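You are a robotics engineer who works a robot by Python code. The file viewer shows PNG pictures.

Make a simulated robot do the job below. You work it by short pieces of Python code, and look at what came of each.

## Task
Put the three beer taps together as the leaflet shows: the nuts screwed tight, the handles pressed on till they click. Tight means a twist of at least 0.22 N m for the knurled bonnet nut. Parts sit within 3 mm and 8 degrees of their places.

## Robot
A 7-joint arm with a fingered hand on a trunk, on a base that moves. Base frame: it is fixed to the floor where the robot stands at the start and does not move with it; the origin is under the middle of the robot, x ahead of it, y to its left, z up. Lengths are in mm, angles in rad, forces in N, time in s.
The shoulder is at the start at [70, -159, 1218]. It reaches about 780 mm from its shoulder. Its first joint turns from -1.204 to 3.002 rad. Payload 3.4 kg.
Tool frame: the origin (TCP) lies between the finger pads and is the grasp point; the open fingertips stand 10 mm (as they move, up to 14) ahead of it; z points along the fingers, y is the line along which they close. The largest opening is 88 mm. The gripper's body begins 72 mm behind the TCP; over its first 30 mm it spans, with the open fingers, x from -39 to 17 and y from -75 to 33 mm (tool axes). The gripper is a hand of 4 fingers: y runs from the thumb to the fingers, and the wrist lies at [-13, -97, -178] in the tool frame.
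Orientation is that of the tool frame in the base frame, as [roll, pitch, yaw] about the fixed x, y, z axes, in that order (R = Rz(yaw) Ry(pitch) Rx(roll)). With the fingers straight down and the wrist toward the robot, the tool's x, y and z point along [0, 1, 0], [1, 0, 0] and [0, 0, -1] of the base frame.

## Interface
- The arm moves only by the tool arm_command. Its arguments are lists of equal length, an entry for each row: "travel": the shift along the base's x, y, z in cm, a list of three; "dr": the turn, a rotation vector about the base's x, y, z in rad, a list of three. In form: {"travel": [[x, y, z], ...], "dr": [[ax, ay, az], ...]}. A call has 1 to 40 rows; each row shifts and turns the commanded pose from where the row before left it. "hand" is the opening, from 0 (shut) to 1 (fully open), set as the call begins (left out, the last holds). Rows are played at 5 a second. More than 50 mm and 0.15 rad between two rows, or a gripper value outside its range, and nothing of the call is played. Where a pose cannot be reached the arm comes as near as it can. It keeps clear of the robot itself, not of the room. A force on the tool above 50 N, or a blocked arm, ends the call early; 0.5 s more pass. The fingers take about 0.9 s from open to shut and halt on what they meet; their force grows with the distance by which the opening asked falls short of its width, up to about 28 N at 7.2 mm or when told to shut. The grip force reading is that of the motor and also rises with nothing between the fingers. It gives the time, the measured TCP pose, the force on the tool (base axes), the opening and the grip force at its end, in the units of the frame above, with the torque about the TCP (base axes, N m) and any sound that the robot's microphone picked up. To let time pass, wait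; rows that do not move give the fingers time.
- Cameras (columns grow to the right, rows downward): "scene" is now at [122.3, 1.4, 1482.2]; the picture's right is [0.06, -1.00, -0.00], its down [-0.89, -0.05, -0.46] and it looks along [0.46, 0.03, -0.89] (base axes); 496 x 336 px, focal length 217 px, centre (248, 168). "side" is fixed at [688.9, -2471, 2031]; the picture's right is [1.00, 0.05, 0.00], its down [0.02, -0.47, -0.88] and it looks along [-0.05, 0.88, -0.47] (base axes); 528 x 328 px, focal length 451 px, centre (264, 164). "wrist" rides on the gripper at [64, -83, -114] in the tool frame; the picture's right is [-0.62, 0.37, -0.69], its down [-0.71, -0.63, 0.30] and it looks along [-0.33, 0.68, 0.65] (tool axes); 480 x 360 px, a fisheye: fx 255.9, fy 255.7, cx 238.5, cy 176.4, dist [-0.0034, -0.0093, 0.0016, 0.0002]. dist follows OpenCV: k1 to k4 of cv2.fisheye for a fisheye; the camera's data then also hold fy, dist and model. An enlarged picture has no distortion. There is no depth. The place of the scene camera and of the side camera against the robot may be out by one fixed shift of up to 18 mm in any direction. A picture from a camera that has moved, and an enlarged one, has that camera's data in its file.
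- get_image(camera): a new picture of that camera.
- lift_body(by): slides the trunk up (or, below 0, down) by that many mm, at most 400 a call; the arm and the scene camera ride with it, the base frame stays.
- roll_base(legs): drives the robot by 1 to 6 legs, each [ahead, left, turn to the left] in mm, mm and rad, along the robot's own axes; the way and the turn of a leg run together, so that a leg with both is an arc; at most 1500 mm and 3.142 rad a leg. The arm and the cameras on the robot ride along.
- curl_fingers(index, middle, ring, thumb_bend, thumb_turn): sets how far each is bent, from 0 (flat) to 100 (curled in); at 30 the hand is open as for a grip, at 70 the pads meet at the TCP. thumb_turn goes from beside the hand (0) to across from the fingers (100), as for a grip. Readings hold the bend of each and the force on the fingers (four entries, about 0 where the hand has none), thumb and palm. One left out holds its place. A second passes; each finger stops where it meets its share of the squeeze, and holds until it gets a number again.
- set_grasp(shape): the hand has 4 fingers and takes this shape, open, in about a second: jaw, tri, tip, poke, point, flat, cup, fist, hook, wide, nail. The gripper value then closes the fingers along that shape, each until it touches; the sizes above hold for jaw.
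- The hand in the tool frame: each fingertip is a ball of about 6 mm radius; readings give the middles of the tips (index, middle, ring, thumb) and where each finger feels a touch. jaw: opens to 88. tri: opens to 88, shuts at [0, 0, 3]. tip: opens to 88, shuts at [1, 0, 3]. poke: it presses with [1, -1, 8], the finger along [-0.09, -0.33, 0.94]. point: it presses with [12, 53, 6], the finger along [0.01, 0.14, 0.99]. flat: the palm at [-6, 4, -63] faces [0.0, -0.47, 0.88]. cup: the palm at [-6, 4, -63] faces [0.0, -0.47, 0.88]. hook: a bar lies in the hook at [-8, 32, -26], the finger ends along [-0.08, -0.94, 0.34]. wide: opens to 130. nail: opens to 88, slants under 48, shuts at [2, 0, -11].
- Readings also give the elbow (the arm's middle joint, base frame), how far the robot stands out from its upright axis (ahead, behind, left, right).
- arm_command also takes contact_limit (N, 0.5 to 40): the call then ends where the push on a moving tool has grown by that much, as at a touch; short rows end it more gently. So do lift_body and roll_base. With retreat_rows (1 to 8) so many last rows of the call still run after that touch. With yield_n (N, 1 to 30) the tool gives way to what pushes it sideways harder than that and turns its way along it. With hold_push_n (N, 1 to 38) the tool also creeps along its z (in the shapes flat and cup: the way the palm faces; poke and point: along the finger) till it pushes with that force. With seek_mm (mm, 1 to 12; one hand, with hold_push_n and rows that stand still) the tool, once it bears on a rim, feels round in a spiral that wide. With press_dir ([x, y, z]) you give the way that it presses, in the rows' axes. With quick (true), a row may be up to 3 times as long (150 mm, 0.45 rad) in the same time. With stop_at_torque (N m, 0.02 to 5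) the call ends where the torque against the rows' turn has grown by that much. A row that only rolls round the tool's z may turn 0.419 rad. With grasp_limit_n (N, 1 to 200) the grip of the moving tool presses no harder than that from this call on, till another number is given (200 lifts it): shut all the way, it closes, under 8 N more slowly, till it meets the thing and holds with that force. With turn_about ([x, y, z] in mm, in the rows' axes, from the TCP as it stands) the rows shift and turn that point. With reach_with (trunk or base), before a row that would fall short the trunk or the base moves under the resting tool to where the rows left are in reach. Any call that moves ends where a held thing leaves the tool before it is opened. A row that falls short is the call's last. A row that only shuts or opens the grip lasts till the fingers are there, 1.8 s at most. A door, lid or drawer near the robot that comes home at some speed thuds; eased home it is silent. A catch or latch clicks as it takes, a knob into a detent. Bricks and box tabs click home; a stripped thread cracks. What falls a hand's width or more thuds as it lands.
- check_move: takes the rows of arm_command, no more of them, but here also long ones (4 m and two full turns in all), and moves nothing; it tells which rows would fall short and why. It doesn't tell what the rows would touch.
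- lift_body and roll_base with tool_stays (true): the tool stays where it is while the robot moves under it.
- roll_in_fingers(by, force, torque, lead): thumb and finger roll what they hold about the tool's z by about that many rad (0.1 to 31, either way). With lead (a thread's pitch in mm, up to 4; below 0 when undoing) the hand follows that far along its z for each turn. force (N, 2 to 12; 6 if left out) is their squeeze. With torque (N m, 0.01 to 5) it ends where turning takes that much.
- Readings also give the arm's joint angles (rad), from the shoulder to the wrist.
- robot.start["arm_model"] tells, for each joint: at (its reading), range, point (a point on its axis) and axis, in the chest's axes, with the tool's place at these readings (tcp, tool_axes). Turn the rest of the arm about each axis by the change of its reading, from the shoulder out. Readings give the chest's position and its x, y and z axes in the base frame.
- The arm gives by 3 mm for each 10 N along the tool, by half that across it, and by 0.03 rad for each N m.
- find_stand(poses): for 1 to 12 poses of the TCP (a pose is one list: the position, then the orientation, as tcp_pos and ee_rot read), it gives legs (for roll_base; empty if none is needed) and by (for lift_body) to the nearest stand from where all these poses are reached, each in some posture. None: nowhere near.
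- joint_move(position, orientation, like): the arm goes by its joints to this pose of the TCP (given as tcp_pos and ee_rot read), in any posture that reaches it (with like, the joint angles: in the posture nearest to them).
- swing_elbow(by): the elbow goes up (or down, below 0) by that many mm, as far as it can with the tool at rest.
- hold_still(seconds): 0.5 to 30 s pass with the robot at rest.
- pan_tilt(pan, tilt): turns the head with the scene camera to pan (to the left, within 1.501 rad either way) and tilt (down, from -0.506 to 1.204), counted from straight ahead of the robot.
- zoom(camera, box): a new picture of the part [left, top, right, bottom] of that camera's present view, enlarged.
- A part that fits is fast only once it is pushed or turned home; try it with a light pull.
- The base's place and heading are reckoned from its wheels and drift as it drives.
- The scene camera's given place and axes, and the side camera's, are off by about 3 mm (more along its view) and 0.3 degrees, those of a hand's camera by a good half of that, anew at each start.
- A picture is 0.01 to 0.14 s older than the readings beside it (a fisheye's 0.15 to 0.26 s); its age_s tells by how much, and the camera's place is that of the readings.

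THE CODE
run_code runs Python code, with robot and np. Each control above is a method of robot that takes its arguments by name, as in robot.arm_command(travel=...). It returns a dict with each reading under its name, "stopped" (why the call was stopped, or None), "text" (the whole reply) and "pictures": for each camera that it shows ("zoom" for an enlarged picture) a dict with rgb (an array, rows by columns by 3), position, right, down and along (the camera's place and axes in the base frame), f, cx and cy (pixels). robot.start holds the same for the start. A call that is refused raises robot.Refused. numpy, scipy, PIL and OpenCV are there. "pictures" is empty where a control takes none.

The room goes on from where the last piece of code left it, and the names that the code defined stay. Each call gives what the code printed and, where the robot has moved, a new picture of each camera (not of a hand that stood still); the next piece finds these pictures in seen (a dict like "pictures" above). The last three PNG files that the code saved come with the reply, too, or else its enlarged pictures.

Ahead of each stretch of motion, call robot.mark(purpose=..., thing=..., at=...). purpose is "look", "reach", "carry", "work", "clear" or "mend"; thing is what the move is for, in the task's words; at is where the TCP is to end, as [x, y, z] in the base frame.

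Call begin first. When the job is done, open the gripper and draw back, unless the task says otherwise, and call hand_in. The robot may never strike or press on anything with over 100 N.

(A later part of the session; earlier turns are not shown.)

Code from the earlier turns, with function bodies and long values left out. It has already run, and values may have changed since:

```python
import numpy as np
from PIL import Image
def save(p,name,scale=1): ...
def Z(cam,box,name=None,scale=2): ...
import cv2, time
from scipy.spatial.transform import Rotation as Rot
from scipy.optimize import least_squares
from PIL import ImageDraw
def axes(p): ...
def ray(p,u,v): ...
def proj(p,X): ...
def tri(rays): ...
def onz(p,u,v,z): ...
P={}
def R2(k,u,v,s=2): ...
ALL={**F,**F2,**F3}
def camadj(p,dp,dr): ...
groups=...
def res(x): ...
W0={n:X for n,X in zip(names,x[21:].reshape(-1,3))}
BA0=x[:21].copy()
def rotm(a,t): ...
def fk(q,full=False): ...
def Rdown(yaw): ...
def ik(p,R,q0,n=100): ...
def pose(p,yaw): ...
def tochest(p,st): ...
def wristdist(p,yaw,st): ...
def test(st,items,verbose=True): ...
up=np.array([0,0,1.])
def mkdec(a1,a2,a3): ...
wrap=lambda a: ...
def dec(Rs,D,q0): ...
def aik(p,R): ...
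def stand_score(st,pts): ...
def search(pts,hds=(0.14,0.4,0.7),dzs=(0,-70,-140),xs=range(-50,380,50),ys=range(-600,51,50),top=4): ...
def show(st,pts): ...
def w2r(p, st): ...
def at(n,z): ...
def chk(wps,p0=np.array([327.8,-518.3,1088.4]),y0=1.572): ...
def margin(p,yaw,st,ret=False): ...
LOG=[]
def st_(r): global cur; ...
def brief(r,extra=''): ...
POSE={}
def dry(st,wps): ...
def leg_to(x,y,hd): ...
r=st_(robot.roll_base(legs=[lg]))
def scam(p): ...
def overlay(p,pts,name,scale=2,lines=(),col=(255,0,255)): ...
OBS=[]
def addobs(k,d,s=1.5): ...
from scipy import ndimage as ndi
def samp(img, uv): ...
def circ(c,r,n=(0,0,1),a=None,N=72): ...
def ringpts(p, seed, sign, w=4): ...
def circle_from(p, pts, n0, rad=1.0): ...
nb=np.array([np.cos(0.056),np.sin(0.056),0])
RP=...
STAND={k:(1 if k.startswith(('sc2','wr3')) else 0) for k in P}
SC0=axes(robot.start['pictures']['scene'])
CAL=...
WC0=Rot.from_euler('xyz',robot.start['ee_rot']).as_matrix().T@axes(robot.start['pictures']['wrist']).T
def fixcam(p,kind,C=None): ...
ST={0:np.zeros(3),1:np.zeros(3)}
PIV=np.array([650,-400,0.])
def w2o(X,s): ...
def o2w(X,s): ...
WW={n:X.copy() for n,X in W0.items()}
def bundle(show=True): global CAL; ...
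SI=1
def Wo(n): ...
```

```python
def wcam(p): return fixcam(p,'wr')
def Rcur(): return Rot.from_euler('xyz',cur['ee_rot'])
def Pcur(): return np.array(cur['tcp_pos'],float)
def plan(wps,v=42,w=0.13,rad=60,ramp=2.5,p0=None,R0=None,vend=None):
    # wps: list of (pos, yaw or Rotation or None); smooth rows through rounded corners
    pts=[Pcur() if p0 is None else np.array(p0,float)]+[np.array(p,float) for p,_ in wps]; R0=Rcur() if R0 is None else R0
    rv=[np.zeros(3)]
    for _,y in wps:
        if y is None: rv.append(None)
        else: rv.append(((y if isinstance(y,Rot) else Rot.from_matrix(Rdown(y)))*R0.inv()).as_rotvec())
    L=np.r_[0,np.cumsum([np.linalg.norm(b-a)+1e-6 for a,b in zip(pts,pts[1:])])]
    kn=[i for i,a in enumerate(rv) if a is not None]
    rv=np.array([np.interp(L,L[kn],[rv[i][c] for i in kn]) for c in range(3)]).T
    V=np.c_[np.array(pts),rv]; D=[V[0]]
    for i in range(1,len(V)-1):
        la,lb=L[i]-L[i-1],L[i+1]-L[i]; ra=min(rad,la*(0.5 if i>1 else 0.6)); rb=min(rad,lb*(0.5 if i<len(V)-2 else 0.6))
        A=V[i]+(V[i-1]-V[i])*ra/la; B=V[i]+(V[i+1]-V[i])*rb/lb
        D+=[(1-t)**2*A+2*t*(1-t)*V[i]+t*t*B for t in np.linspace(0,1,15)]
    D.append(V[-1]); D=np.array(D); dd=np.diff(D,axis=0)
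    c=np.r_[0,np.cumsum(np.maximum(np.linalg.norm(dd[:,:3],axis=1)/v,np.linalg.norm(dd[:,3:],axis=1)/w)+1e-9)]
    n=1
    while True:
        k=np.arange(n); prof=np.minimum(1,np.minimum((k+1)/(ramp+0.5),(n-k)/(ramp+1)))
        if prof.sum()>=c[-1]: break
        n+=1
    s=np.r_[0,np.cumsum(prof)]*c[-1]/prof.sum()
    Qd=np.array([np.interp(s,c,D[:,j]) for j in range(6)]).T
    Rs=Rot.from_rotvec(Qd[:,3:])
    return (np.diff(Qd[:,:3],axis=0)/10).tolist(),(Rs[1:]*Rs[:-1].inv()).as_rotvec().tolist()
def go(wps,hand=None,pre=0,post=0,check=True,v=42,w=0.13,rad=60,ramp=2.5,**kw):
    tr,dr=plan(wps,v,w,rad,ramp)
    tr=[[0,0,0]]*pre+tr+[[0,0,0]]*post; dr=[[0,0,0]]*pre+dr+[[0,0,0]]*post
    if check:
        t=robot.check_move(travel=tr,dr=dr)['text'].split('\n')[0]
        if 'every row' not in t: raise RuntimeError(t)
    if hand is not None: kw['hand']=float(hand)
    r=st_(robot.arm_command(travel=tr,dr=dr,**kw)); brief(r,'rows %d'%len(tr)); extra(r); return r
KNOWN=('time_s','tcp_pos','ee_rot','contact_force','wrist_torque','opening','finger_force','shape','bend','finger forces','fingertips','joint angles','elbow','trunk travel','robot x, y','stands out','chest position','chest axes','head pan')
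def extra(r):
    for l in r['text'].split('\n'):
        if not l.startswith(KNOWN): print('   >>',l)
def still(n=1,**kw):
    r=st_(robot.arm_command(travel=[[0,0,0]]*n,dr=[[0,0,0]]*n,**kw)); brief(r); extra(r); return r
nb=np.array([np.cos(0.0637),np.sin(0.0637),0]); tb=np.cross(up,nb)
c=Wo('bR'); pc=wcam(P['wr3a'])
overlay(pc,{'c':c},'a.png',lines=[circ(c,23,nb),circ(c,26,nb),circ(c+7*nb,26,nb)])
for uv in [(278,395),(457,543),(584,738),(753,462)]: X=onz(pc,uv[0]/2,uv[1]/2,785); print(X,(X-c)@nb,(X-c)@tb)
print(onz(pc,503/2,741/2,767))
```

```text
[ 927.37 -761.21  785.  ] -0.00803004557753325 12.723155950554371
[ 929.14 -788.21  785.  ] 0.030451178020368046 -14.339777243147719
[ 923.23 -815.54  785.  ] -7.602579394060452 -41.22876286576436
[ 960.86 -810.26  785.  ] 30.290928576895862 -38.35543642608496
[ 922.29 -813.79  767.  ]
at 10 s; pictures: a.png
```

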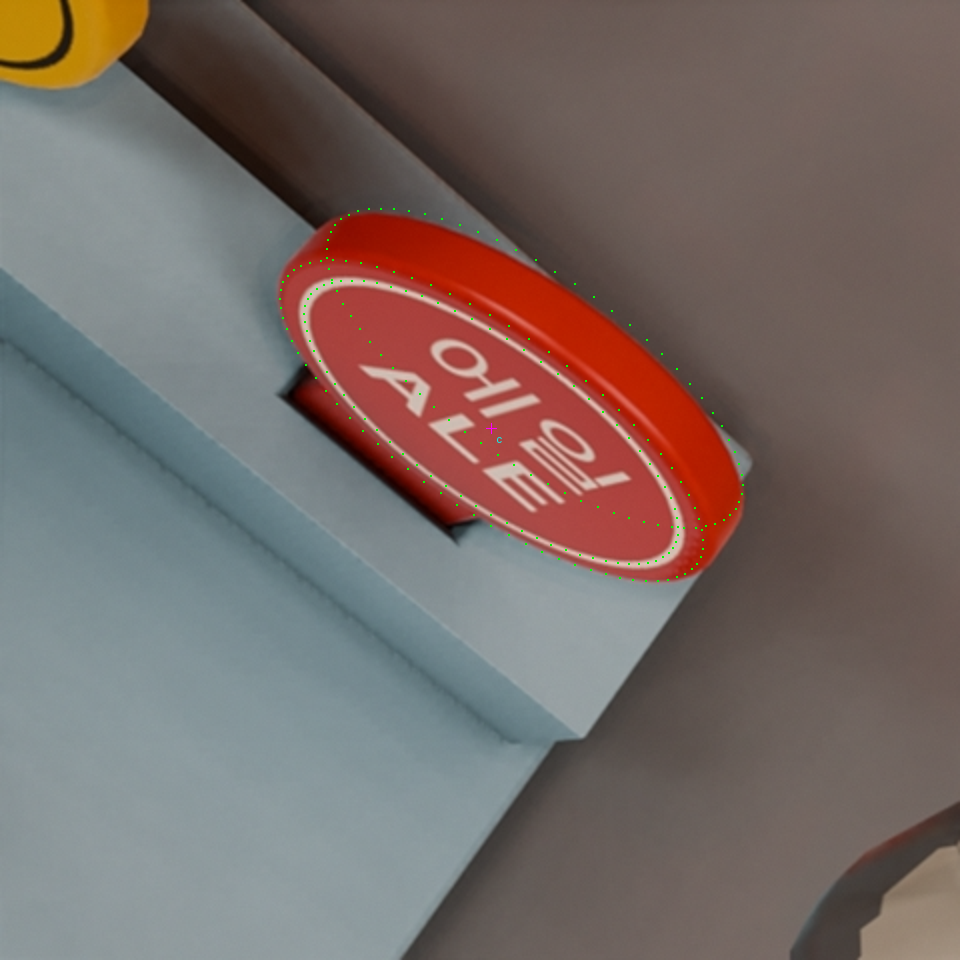

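```python
g=Wo('bR')+3.3*nb+[0,0,12]
robot.mark(purpose='reach',thing='red badge',at=g.round().tolist())
r=go([(g+[0,0,50],np.pi/2+0.0637),(g,np.pi/2+0.0637)],hand=0.30,v=25)
print(r['fingertips'],r['joint angles'])
def WZ(key,box,name=None,scale=2):
    p=Z('wrist',box,name,scale); P[key]=p; POSE[key]=(Pcur(),np.array(cur['ee_rot'])); STAND[key]=SI; return p
WZ('wr4',[140,150,290,300],'a.png');
```

```text
rows 8 t=13.4 tcp [ 931.4 -775.3  830.4] rot [-3.138, -0.002, 1.634] F [-1.  -0.5  0.2] T [-0.01  0.03  0.02] open 26.6 ff 0.0 stopped: None
   >> joints allow a turn about the tool's z of: [0.0, 0.0]
[[8.2, 18.8, 3.3], [-7.5, 19.4, 3.1], [-21.2, -5.9, -47.2], [0.7, -19.6, 2.2]] [0.77, 1.475, 1.583, 0.948, 1.791, 0.278, -2.812]
at 13 s; pictures: scene, wrist, side, a.png
```

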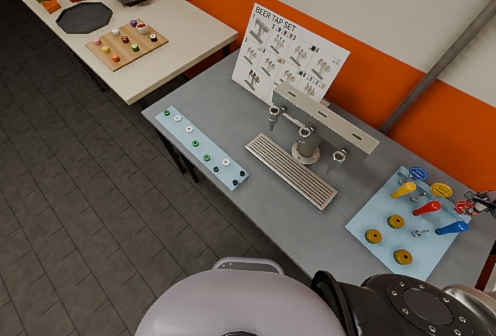

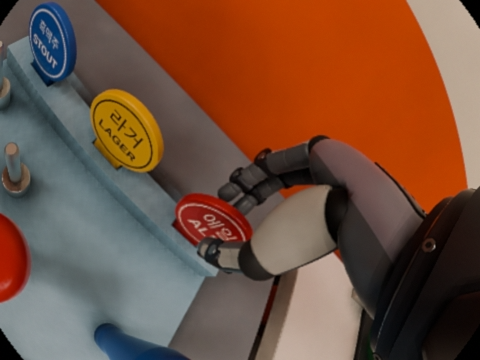

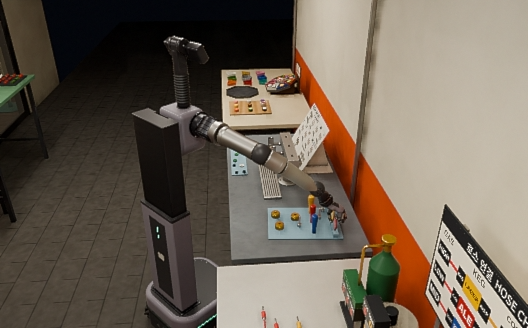

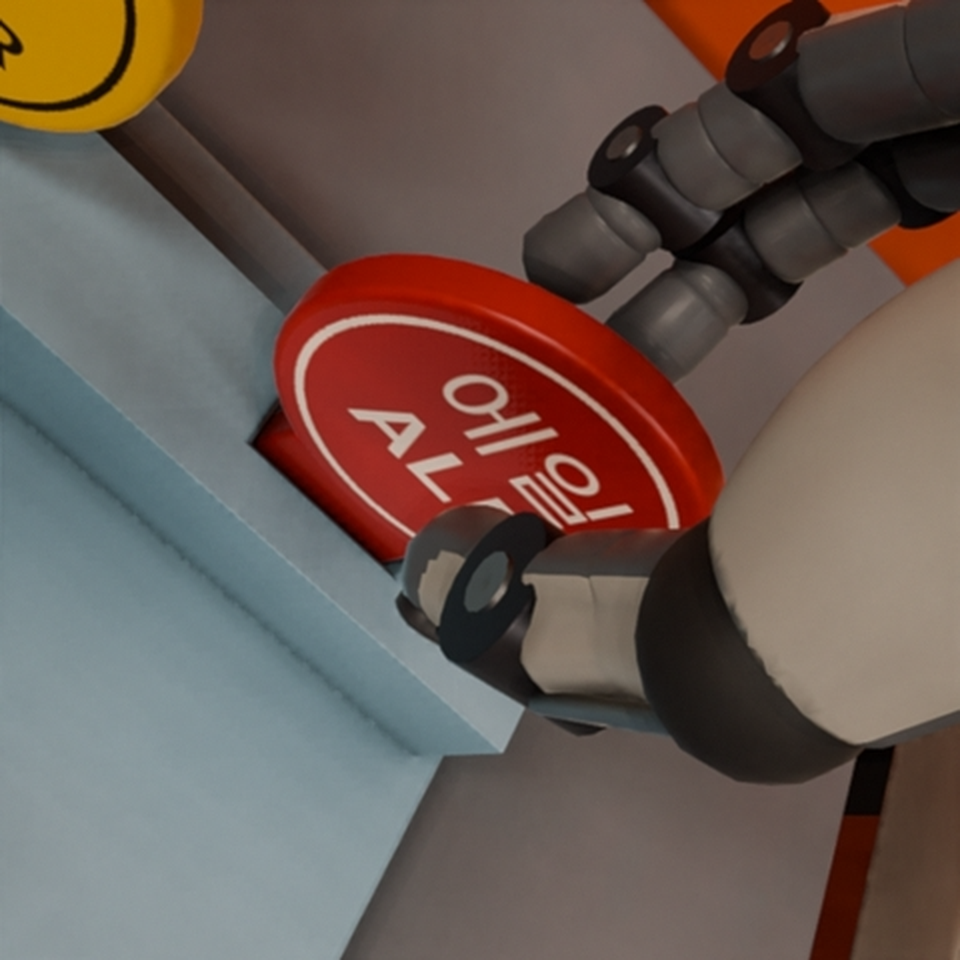

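```python
def ringfit(pc,c0,n0,sign=1,rad=23.0,w=(10,5,3,2.5),name=None,fixn=False):
    img=ndi.gaussian_filter(pc['rgb'].astype(float),(0.7,0.7,0)); H,Wd=img.shape[:2]
    t0=np.cross(up,n0); t0/=np.linalg.norm(t0)
    def nn_(x): return Rot.from_rotvec(up*x[3]+t0*x[4]).apply(n0)
    x=np.r_[c0,0,0]; o=np.array(pc['position'])
    for ww in w:
        q=proj(pc,circ(x[:3],rad,nn_(x),N=120)); t=np.roll(q,-1,0)-np.roll(q,1,0); nn=np.c_[t[:,1],-t[:,0]]; nn/=np.linalg.norm(nn,axis=1)[:,None]
        s=np.linspace(-ww,ww,int(ww*8)+1); g=lambda d:samp(img,q[:,None]+nn[:,None]*(s+d)[None,:,None])[...,1]*sign
        v=np.minimum(g(0)-g(4.5),g(0)-g(-4.5)); i=v.argmax(1); ok=(v.max(1)>0.45*np.percentile(v.max(1),70))&(q.min(1)>3)&(q[:,0]<Wd-3)&(q[:,1]<H-3)
        vv=np.maximum(v-0.5*v.max(1)[:,None],0)*(np.abs(s[None]-s[i][:,None])<3); so=(vv*s).sum(1)/(vv.sum(1)+1e-9)
        pts=(q+nn*so[:,None])[ok]; D=np.array([ray(pc,*a)[1] for a in pts])
        def f(x):
            n=nn_(x); X=o+D*(((x[:3]-o)@n)/(D@n))[:,None]; return np.r_[(np.linalg.norm(X-x[:3],axis=1)-rad)/0.05,x[3:]/(0.002 if fixn else 0.1)]
        sol=least_squares(f,x,loss='soft_l1',x_scale=[1,1,1,.01,.01]); x=sol.x
    if name: overlay(pc,{'c':x[:3]},name,lines=[circ(x[:3],rad,nn_(x))])
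    return x[:3],nn_(x),(int(ok.sum()),round(float(np.median(np.abs(sol.fun)))*0.05,3))
WZ('wr4b',[75,80,175,180]); WZ('wr4c',[15,0,105,90])
for k,n,sg in [('wr3a','bR',1),('wr3b','bB',1),('wr3b','bY',-1),('wr4','bR',1),('wr4b','bY',-1),('wr4c','bB',1)]:
    c,nn,e=ringfit(wcam(P[k]),Wo(n),nb,sg,name={'wr4':'a.png','wr4b':'b.png','wr4c':'c.png'}.get(k)); print(k,n,c,c-Wo(n),np.round(nn,3).tolist(),e)
    OBS[:]=[o for o in OBS if not(o[0]==n and o[1]==k)]; OBS.append((n,k,tuple(proj(wcam(P[k]),c)*2),2.0))
bundle()
for n in('bR','bY','bB'): print(n,Wo(n))
```

```text
wr3a bR [ 928.06 -773.87  819.74] [-0.13  0.04  0.24] [0.998, 0.065, 0.003] (112, 0.011)
wr3b bB [ 917.62 -613.95  819.84] [-0.    0.04 -0.04] [0.998, 0.064, 0.005] (95, 0.028)
wr3b bY [ 919.6  -694.31  824.76] [-2.51 -0.2   4.98] [0.995, 0.073, -0.063] (89, 0.321)
wr4 bR [ 929.09 -775.1   816.8 ] [ 0.9  -1.19 -2.71] [0.998, 0.066, 0.0] (80, 0.009)
wr4b bY [ 923.73 -695.11  816.88] [ 1.62 -1.   -2.9 ] [0.998, 0.066, 0.0] (116, 0.011)
wr4c bB [ 918.42 -615.25  816.92] [ 0.79 -1.26 -2.96] [0.998, 0.065, 0.001] (105, 0.014)
rms 0.6241018424604008
sh [ 3.38 -5.33 -5.25] +- [0.63 0.89 2.63]
scp [ 1.19  2.58 -1.22] +- [1.36 1.16 2.09]
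scr [-0.34  7.6   0.52] +- [0.63 1.08 1.38]
sdp [ 0.04 -1.67  0.71] +- [2.23 2.41 2.11]
sdr [ 0.38 -0.63  0.63] +- [0.81 1.27 1.25]
wp [ 1.85  0.32 -0.1 ] +- [0.93 0.53 1.48]
wr [ 6.   -4.67 -0.48] +- [0.93 0.99 1.6 ]
stand 1 [-1.64  8.61  7.9 ]
{'sc2_l': 0.8, 'sc2_mat': 1.0, 'sc2_tow': 1.1, 'sc_l1': 0.3, 'sc_l2': 0.7, 'sc_mat': 1.1, 'sc_tow': 0.7, 'sd_l': 0.5, 'sd_mat': 0.9, 'sd_tow': 0.6, 'wr2': 0.9, 'wr3a': 0.2, 'wr3b': 4.4, 'wr3c': 1.0, 'wr4': 0.8, 'wr4b': 1.0, 'wr4c': 3.7, 'wr_l': 0.7, 'wr_mat': 1.4, 'wr_tow': 0.6}
bR [ 929.11 -774.06  817.77]
bY [ 923.5  -694.72  818.  ]
bB [ 919.3  -613.94  816.7 ]
at 13 s; pictures: a.png, b.png, c.png
```

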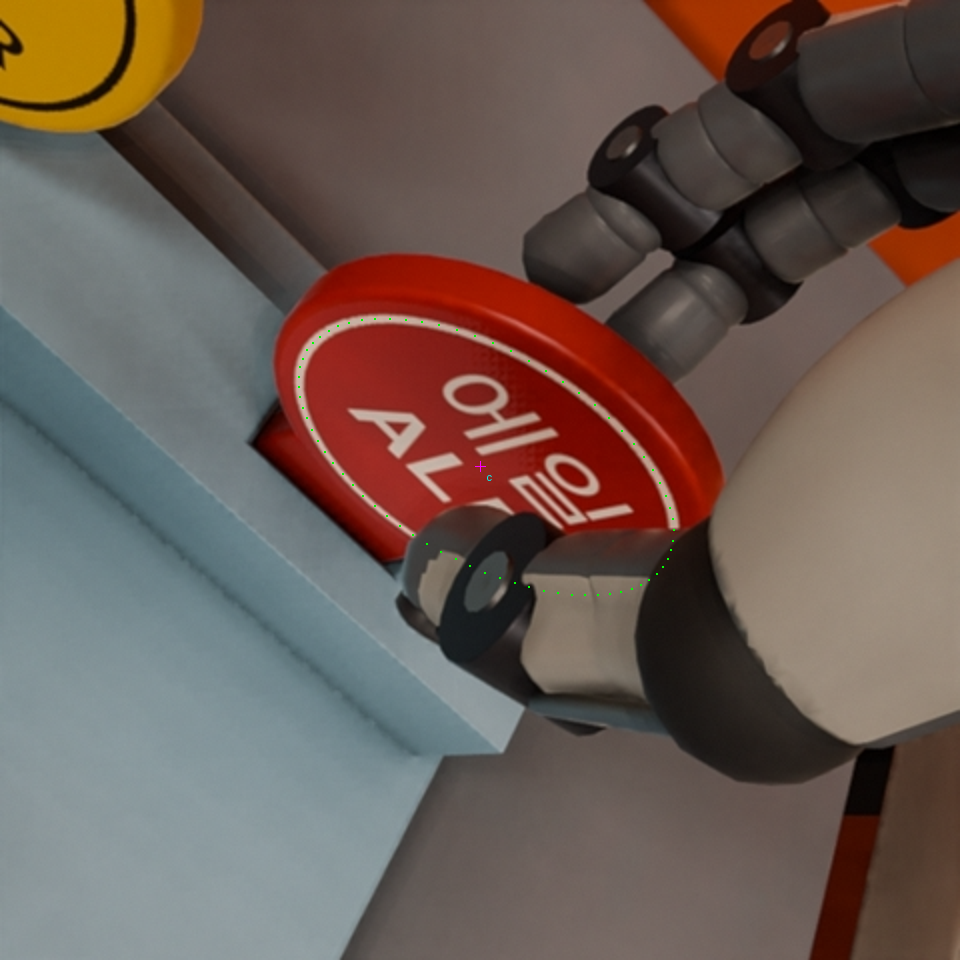

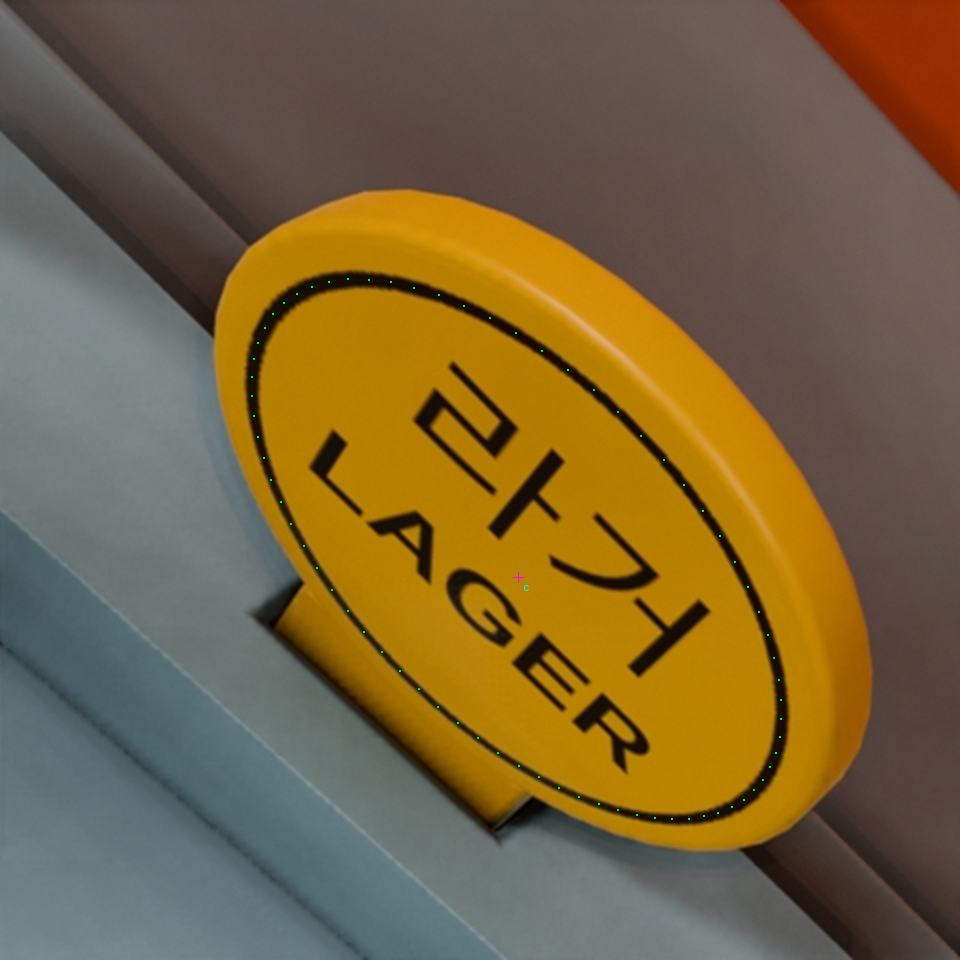

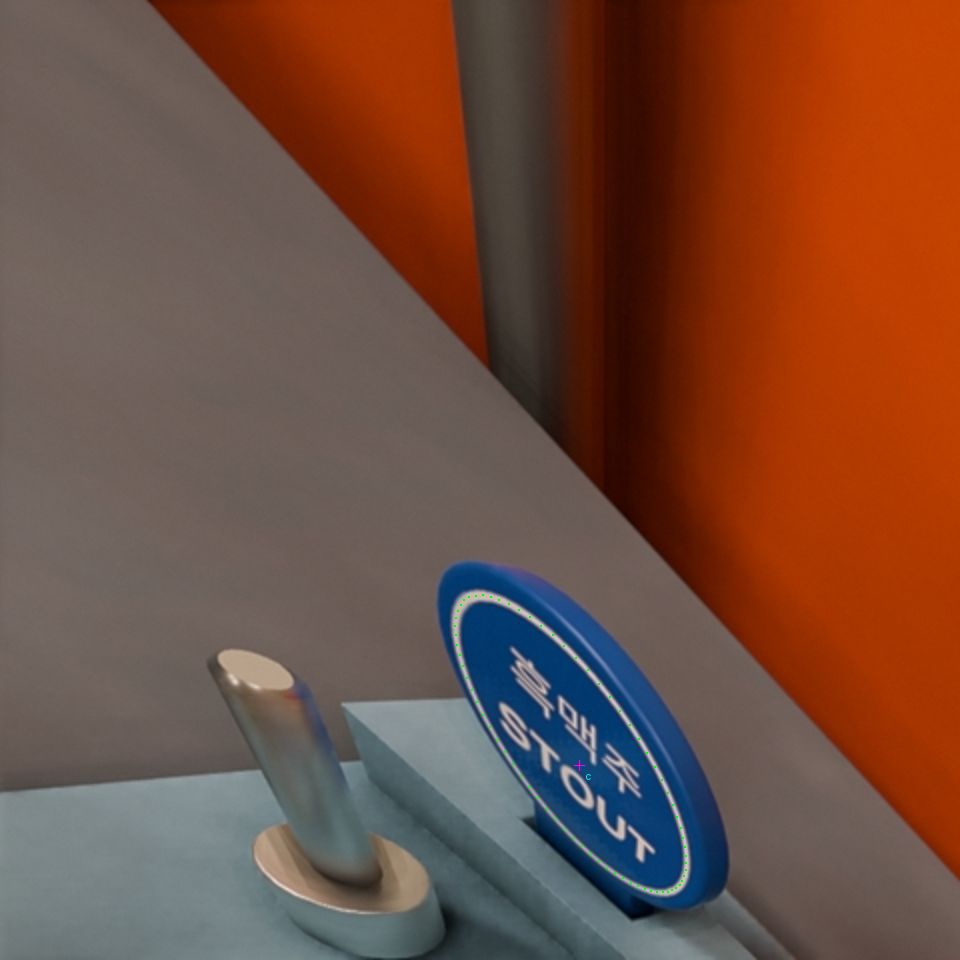

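```python
r=robot.get_image(camera='wrist'); print(r.keys()); print(r['text']); print({a:b for a,b in r['pictures']['wrist'].items() if a!='rgb'})
print({a:b for a,b in P['wr4'].items() if a!='rgb'})
def fkw(r):
    t,R=fk(np.array(r['joint angles'])); A=np.array(r['chest axes']).T
    return A@t+r['chest position'],A@R
for l in [robot.start]+LOG:
    t,R=fkw(l); print(l['time_s'],np.array(l['tcp_pos'])-t,(Rot.from_euler('xyz',l['ee_rot'])*Rot.from_matrix(R).inv()).as_rotvec()*1e3,l['chest position'],l['robot x, y, heading'],l['trunk travel left (down, up)'])
```

```text
dict_keys(['stopped', 'text', 'taken', 'pictures'])
taken
{'position': array([ 845.5, -715.7,  944.4]), 'right': array([ 0.41, -0.59,  0.69]), 'down': array([-0.58, -0.75, -0.3 ]), 'along': array([ 0.7 , -0.28, -0.66]), 'f': 255.9, 'cx': 238.5, 'cy': 176.4, 'fy': 255.7, 'dist': array([-0.  , -0.01,  0.  ,  0.  ]), 'model': 'fisheye', 'age_s': 0.231}
{'position': array([ 845.5, -715.7,  944.4]), 'right': array([ 0.41, -0.59,  0.69]), 'down': array([-0.58, -0.75, -0.3 ]), 'along': array([ 0.7 , -0.28, -0.66]), 'f': 719.8, 'cx': 319.7, 'cy': 78.4, 'age_s': 0.231}
0.0 [ 0.43 -0.71 -1.63] [ 2.19  1.23 -0.34] [0.1, -1.9, 1217.4] [-2.7, 0.6, 0.002] [-840.0, 0.0]
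0.9 [ 1.39 -0.92 -0.58] [-1.8  -1.67  1.83] [-0.0, -1.9, 1217.4] [-2.7, 0.6, 0.002] [-840.0, 0.0]
6.7 [-0.47 -0.64 -1.41] [2.6  0.08 1.73] [0.3, -3.3, 1219.0] [-2.7, 0.6, 0.002] [-840.0, 0.0]
10.5 [ 1.53 -0.16 -2.08] [-1.46  1.83  0.41] [195.2, -612.8, 1220.0] [193.6, -614.8, 0.87] [-842.0, -2.0]
13.4 [ 0.84 -0.48 -0.82] [ 0.76  0.9  -1.07] [195.7, -614.2, 1217.9] [193.5, -614.9, 0.87] [-842.0, -2.0]
at 13 s; pictures: none, as the robot has not moved
```

```python
for k in ('wr2','wr3a','wr4'):
    R=Rot.from_euler('xyz',POSE[k][1]).as_matrix(); print(k,R.T@(P[k]['position']-POSE[k][0]),Rot.from_matrix(R.T@axes(P[k]).T@WC0.T).as_rotvec()*1e3)
robot.mark(purpose='reach',thing='red badge',at=[932,-775,830])
r=st_(robot.arm_command(travel=[[0.1,0,0],[0,0,0],[0,0,0]],dr=[[0,0,0]]*3,hand=0,grasp_limit_n=15)); print(r['text'])
WZ('wr5',[140,150,290,300]); c,nn,e=ringfit(wcam(P['wr5']),Wo('bR'),nb,1,name='a.png'); print(c,nn.round(3).tolist(),e)
def intool(X): return Rcur().inv().apply(np.array(X)-Pcur())
print(intool(c),Rcur().inv().apply(nn).round(3).tolist())
```

```text
wr2 [  65.72  -83.39 -113.03] [-0.97 -0.64  2.09]
wr3a [  63.96  -83.62 -114.16] [-1.89 -0.03 -0.15]
wr4 [  65.13  -82.37 -113.57] [ 0.29 -2.58 -0.94]
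time_s: 14.5
tcp_pos: [932.9, -774.2, 829.9]
ee_rot: [-3.138, -0.002, 1.634]
contact_force: [-0.2, 0.0, 0.2]
mean force: [-0.22, -0.13, 0.0]
wrist_torque: [-0.04, -0.02, 0.0]
opening: 0.2
finger_force: 10.7
shape: tri
bend: [67.0, 70.0, 95.0, 67.0, 100.0]
finger forces: [1.1, 1.1, 0.0, 0.1, 1.8, 0.0]
fingertips: [[7.6, 4.4, 4.4], [-6.6, 5.1, 4.1], [-21.2, -5.9, -47.2], [0.6, -11.3, 2.6]]
touch: [[8.3, 0.0, 3.9], [-7.7, -0.2, 3.9], -, [-0.2, -6.8, 2.8]]
joint angles: [0.77, 1.468, 1.585, 0.937, 1.801, 0.279, -2.824]
elbow: [596.0, -808.8, 1179.4]
joints allow a turn about the tool's z of: [0.0, 0.0]
trunk travel left (down, up): [-842.0, -2.0]
robot x, y, heading: [193.5, -614.9, 0.87]
stands out: [389.0, 229.0, 255.0, 716.0]
chest position: [195.5, -614.1, 1217.9]
chest axes: [[0.6463, 0.7631, 0.0001], [-0.7631, 0.6463, 0.0021], [0.0015, -0.0014, 1.0]]
head pan, tilt: [0.056, 1.091]
[ 929.86 -774.33  817.24] [0.998, 0.063, -0.006] (78, 0.016)
[ 0.04 -2.99 12.67] [-0.001, 1.0, 0.003]
at 15 s; pictures: scene, wrist, side, a.png
```

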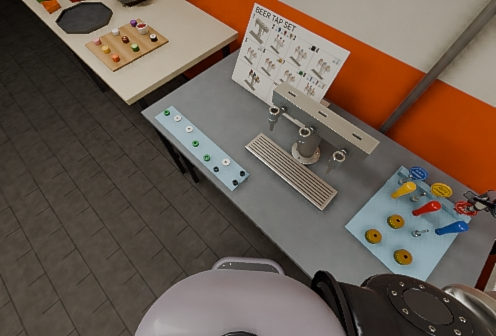

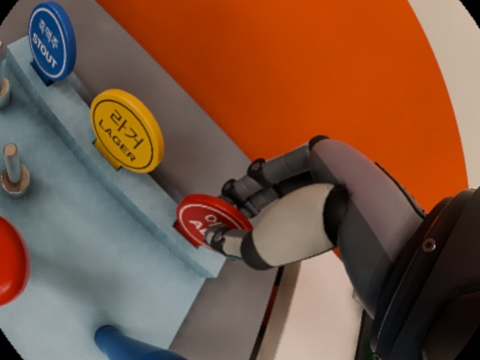

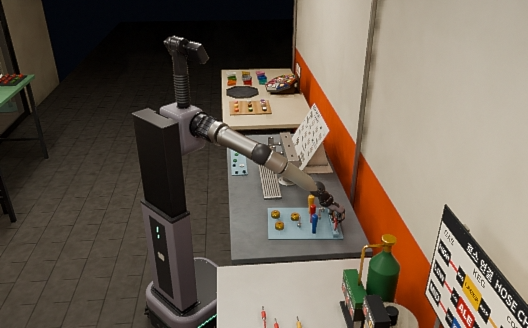

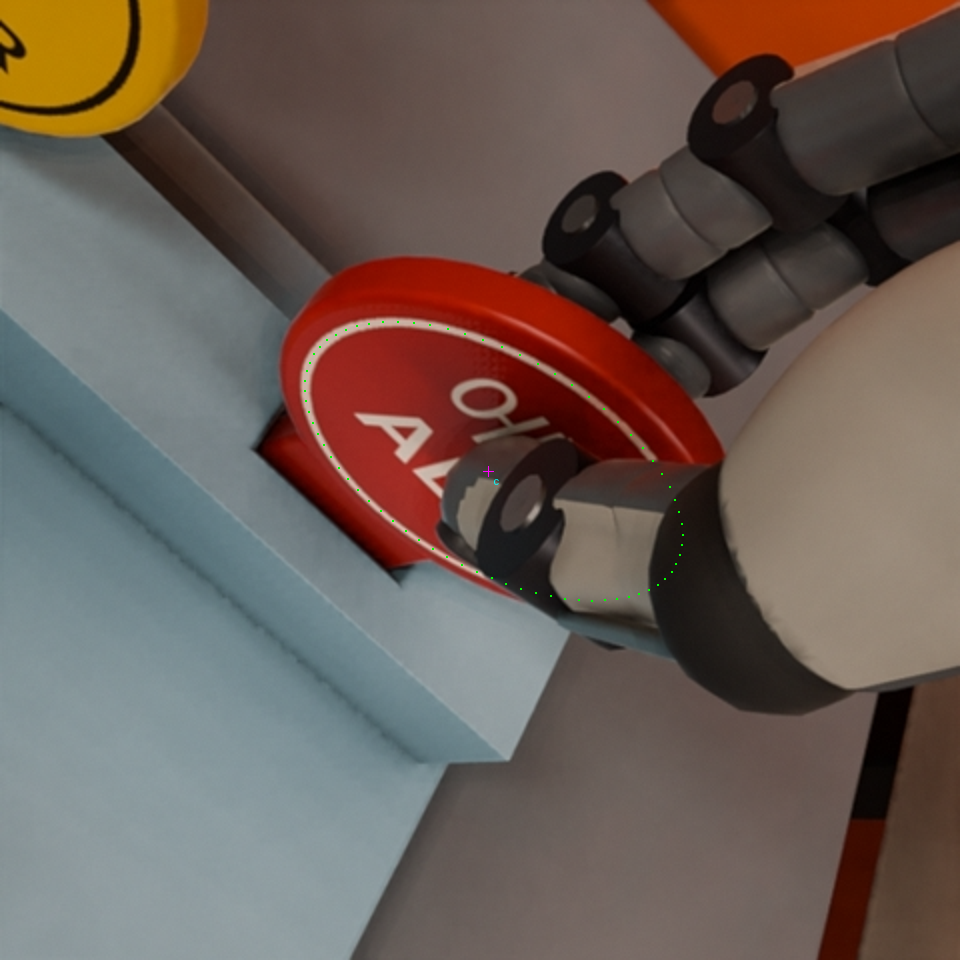

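```python
print(P['wr5']['position']-P['wr4']['position'],Rot.from_matrix(axes(P['wr5']).T@axes(P['wr4'])).as_rotvec()*1e3)
for k in ('wr_tow','wr2','wr3a','wr4','wr5'):
    R=Rot.from_euler('xyz',POSE[k][1]).as_matrix(); print(k,R.T@(P[k]['position']-POSE[k][0]),Rot.from_matrix(R.T@axes(P[k]).T@WC0.T).as_rotvec()*1e3)
for cal in (CAL,dict(CAL,wp=np.zeros(3),wr=np.zeros(3))):
  for k in ('wr4','wr5'):
    c,nn,e=ringfit(fixcam(P[k],'wr',cal),Wo('bR'),nb,1); print(k,c,nn.round(3).tolist(),e)
r=st_(robot.hold_still(seconds=0.5)); print(r['text'])
```

```text
[ 0.6  0.6 -0.5] [ 2.08 -0.36 -0.82]
wr_tow [  63.69  -82.66 -114.51] [0. 0. 0.]
wr2 [  65.72  -83.39 -113.03] [-0.97 -0.64  2.09]
wr3a [  63.96  -83.62 -114.16] [-1.89 -0.03 -0.15]
wr4 [  65.13  -82.37 -113.57] [ 0.29 -2.58 -0.94]
wr5 [  64.69  -83.3  -113.57] [-0.21 -0.53 -0.13]
wr4 [ 929.68 -774.6   816.7 ] [0.998, 0.066, -0.001] (80, 0.009)
wr5 [ 929.86 -774.33  817.24] [0.998, 0.063, -0.006] (78, 0.016)
wr4 [ 930.18 -775.86  816.78] [0.998, 0.065, 0.005] (80, 0.009)
wr5 [ 930.45 -775.64  817.16] [0.998, 0.062, -0.001] (77, 0.017)
time_s: 15.0
tcp_pos: [933.0, -774.3, 829.4]
ee_rot: [-3.138, -0.002, 1.634]
contact_force: [0.0, 0.2, -0.5]
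mean force: [0.26, 0.32, -0.19]
wrist_torque: [0.02, 0.0, 0.0]
opening: 2.3
finger_force: 15.0
shape: tri
bend: [70.0, 70.0, 98.0, 67.0, 100.0]
finger forces: [6.7, 6.7, 0.0, 0.0, 13.1, 0.0]
fingertips: [[6.7, 4.6, 3.1], [-8.1, 4.5, 3.1], [-20.7, -5.6, -49.9], [0.6, -9.0, 2.6]]
touch: [[7.5, 1.1, 3.1], [-7.5, 1.4, 2.8], -, [0.3, -4.8, 1.9]]
joint angles: [0.77, 1.468, 1.585, 0.937, 1.801, 0.279, -2.824]
elbow: [594.9, -809.7, 1174.5]
trunk travel left (down, up): [-842.0, -2.0]
robot x, y, heading: [193.5, -614.9, 0.87]
stands out: [389.0, 229.0, 255.0, 716.0]
chest position: [195.8, -614.2, 1217.9]
chest axes: [[0.6463, 0.7631, 0.0], [-0.7631, 0.6463, 0.0023], [0.0017, -0.0014, 1.0]]
head pan, tilt: [0.056, 1.091]
at 15 s; pictures: scene, wrist, side
```

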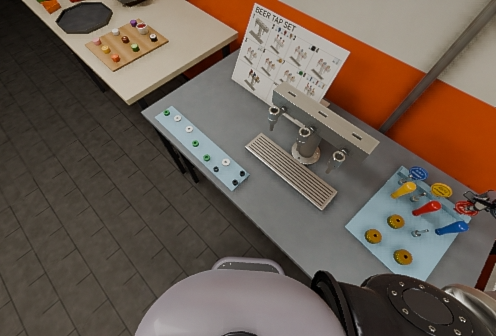

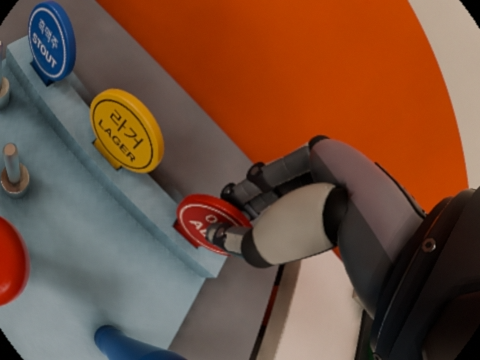

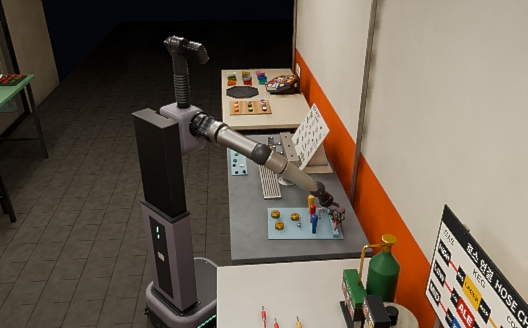

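```python
TA=0.148; nt=np.array([np.cos(TA),np.sin(TA),0]); tt=np.cross(up,nt)
h=Wo('slotL')+1.7*nt+[0,0,78]
robot.mark(purpose='carry',thing='red badge',at=(h-[0,0,35]).round().tolist())
p=Pcur()
r=go([(p+[0,0,40],Rcur()),(p+[0,0,110],Rcur()),((850,-590,1080),None),(h+[0,-40,18],np.pi/2+TA),(h,np.pi/2+TA)],rad=70)
print(r['fingertips'],r['joint angles'])
WZ('wr6',[130,150,280,300],'a.png');
```

```text
rows 21 t=20.5 tcp [ 694.3 -194.1 1057.5] rot [3.138, -0.004, 1.722] F [ 0.4  0.2 -1. ] T [-0.01 -0.01 -0.02] open 1.7 ff 15.0 stopped: None
   >> touch: [[5.2, -0.2, 2.8], [-10.0, 0.2, 2.5], -, [-2.5, -5.7, 1.3]]
   >> joints allow a turn about the tool's z of: [0.698, -1.047]
[[7.3, 3.0, 3.9], [-10.0, 4.2, 2.6], [-21.0, -4.0, -54.4], [-3.0, -8.8, 1.6]] [1.389, 0.393, 1.932, 1.239, 0.658, 1.7, -1.752]
at 21 s; pictures: scene, wrist, side, a.png
```

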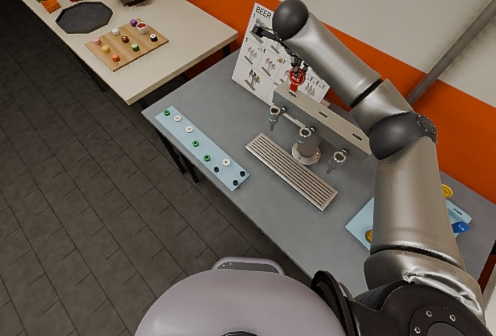

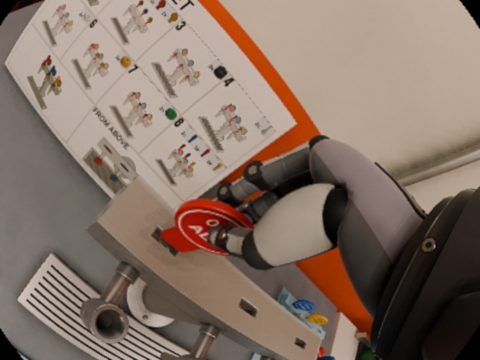

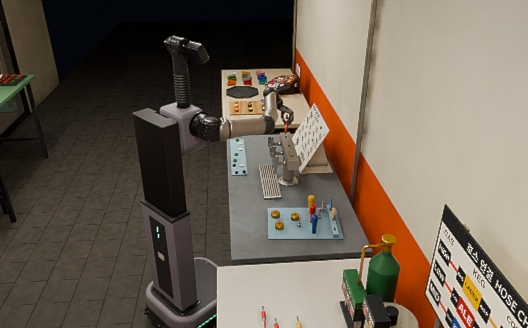

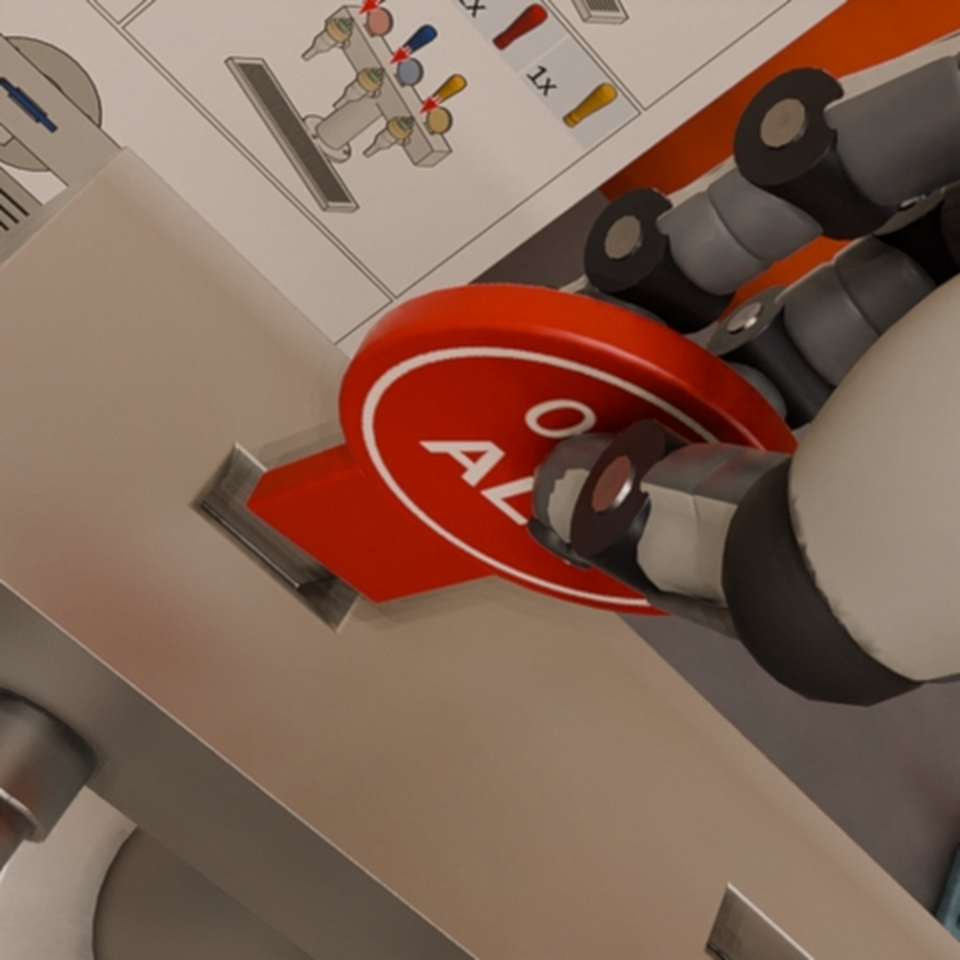

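```python
pc=wcam(P['wr6'])
seed=[(370,410),(400,372),(480,351),(560,360),(650,395),(700,428),(385,478),(450,540),(540,585),(620,602)]
pts=np.array(seed)/2
x,e=circle_from(pc,pts,nt,23); print(x,e)
n1=Rot.from_rotvec([0,0,x[3]]).apply(Rot.from_rotvec(np.cross([0,0,1],nt)*x[4]).apply(nt))
c,nn,e=ringfit(pc,x[:3],n1,1,w=(5,3,2.5),name='a.png'); print(c,nn.round(3).tolist(),e); print(intool(c),Rcur().inv().apply(nn).round(3).tolist())
def onplane(p,uv,c,n):
    o,d=ray(p,uv[0]/2,uv[1]/2); return o+d*((c-o)@n)/(d@n)
A=onplane(pc,(247,503),c,nn);B=onplane(pc,(375,603),c,nn); print('tab corners',A,B,np.linalg.norm(A-B),np.linalg.norm((A+B)/2-c),(A+B)/2-c)
for uv in [(191,506),(237,442),(337,633),(363,593)]: print(onz(pc,uv[0]/2,uv[1]/2,980.4))
Z('side',[255,105,315,150],'b.png'); P['sc6']=Z('scene',[262,55,345,125],'c.png'); STAND['sc6']=SI
```

```text
[ 689.92 -196.85 1045.17    0.1     0.1 ] 0.061511646018435076
[ 689.29 -196.42 1046.14] [0.966, 0.246, -0.077] (83, 0.016)
[-1.59 -5.34 11.33] [0.098, 0.992, 0.081]
tab corners [ 682.35 -183.55 1000.21] [ 687.98 -206.29  998.14] 23.51190670445569 47.16801227232559 [ -4.13   1.5  -46.96]
[ 685.39 -183.14  980.4 ]
[ 696.32 -181.07  980.4 ]
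[ 689.56 -211.44  980.4 ]
[ 696.39 -210.48  980.4 ]
at 21 s; pictures: a.png, b.png, c.png
```

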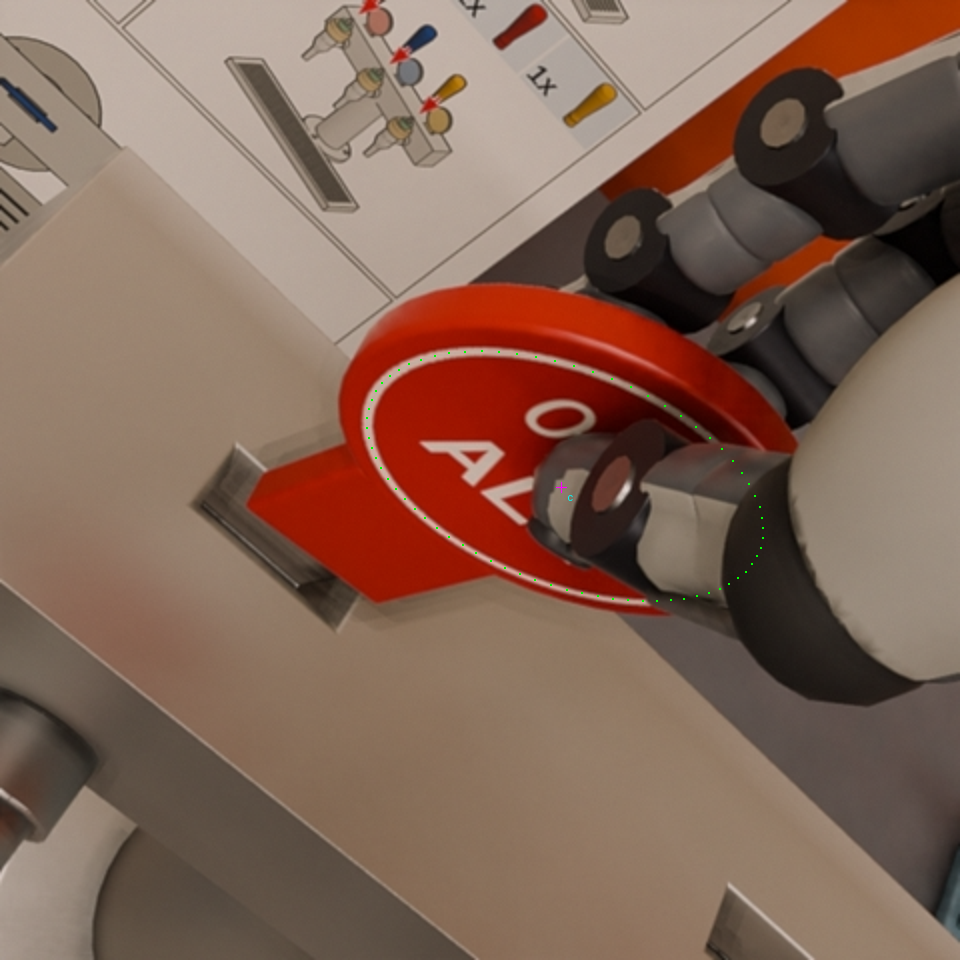

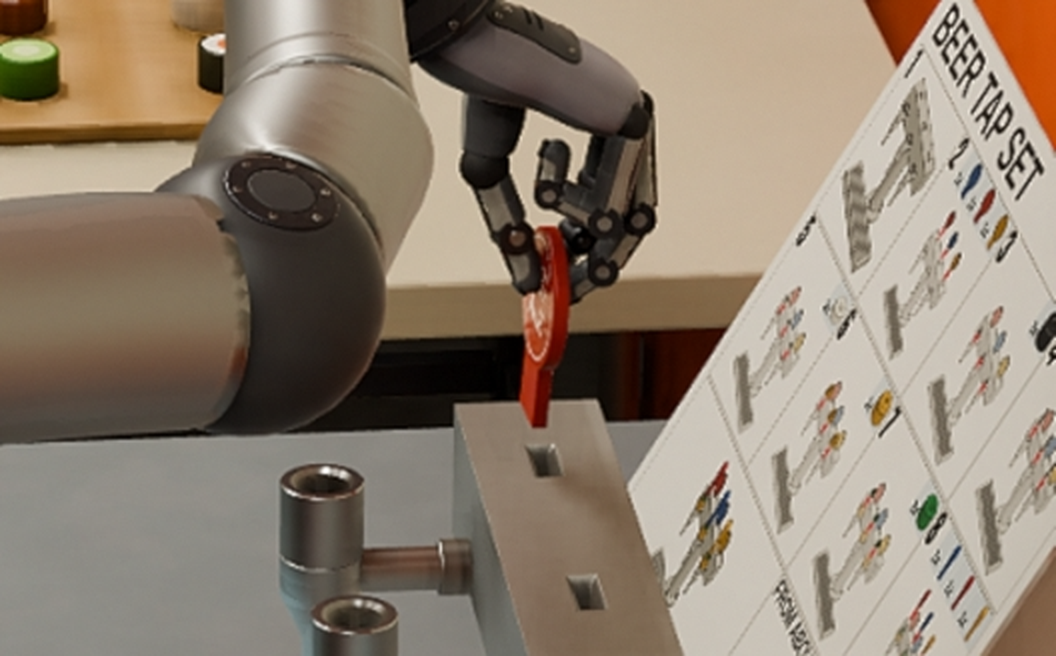

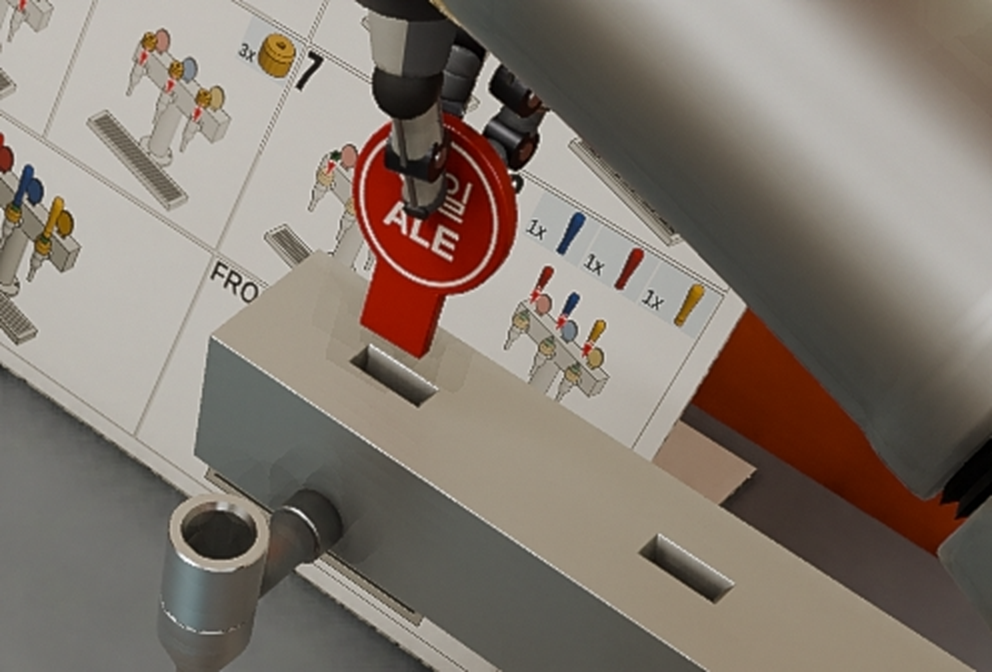

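```python
WZ('wr6t',[75,275,145,345],'a.png'); WZ('wr6s',[225,285,315,358],'b.png'); WZ('wr6l',[80,170,200,270],'c.png');
```

```text
at 21 s; pictures: a.png, b.png, c.png
```

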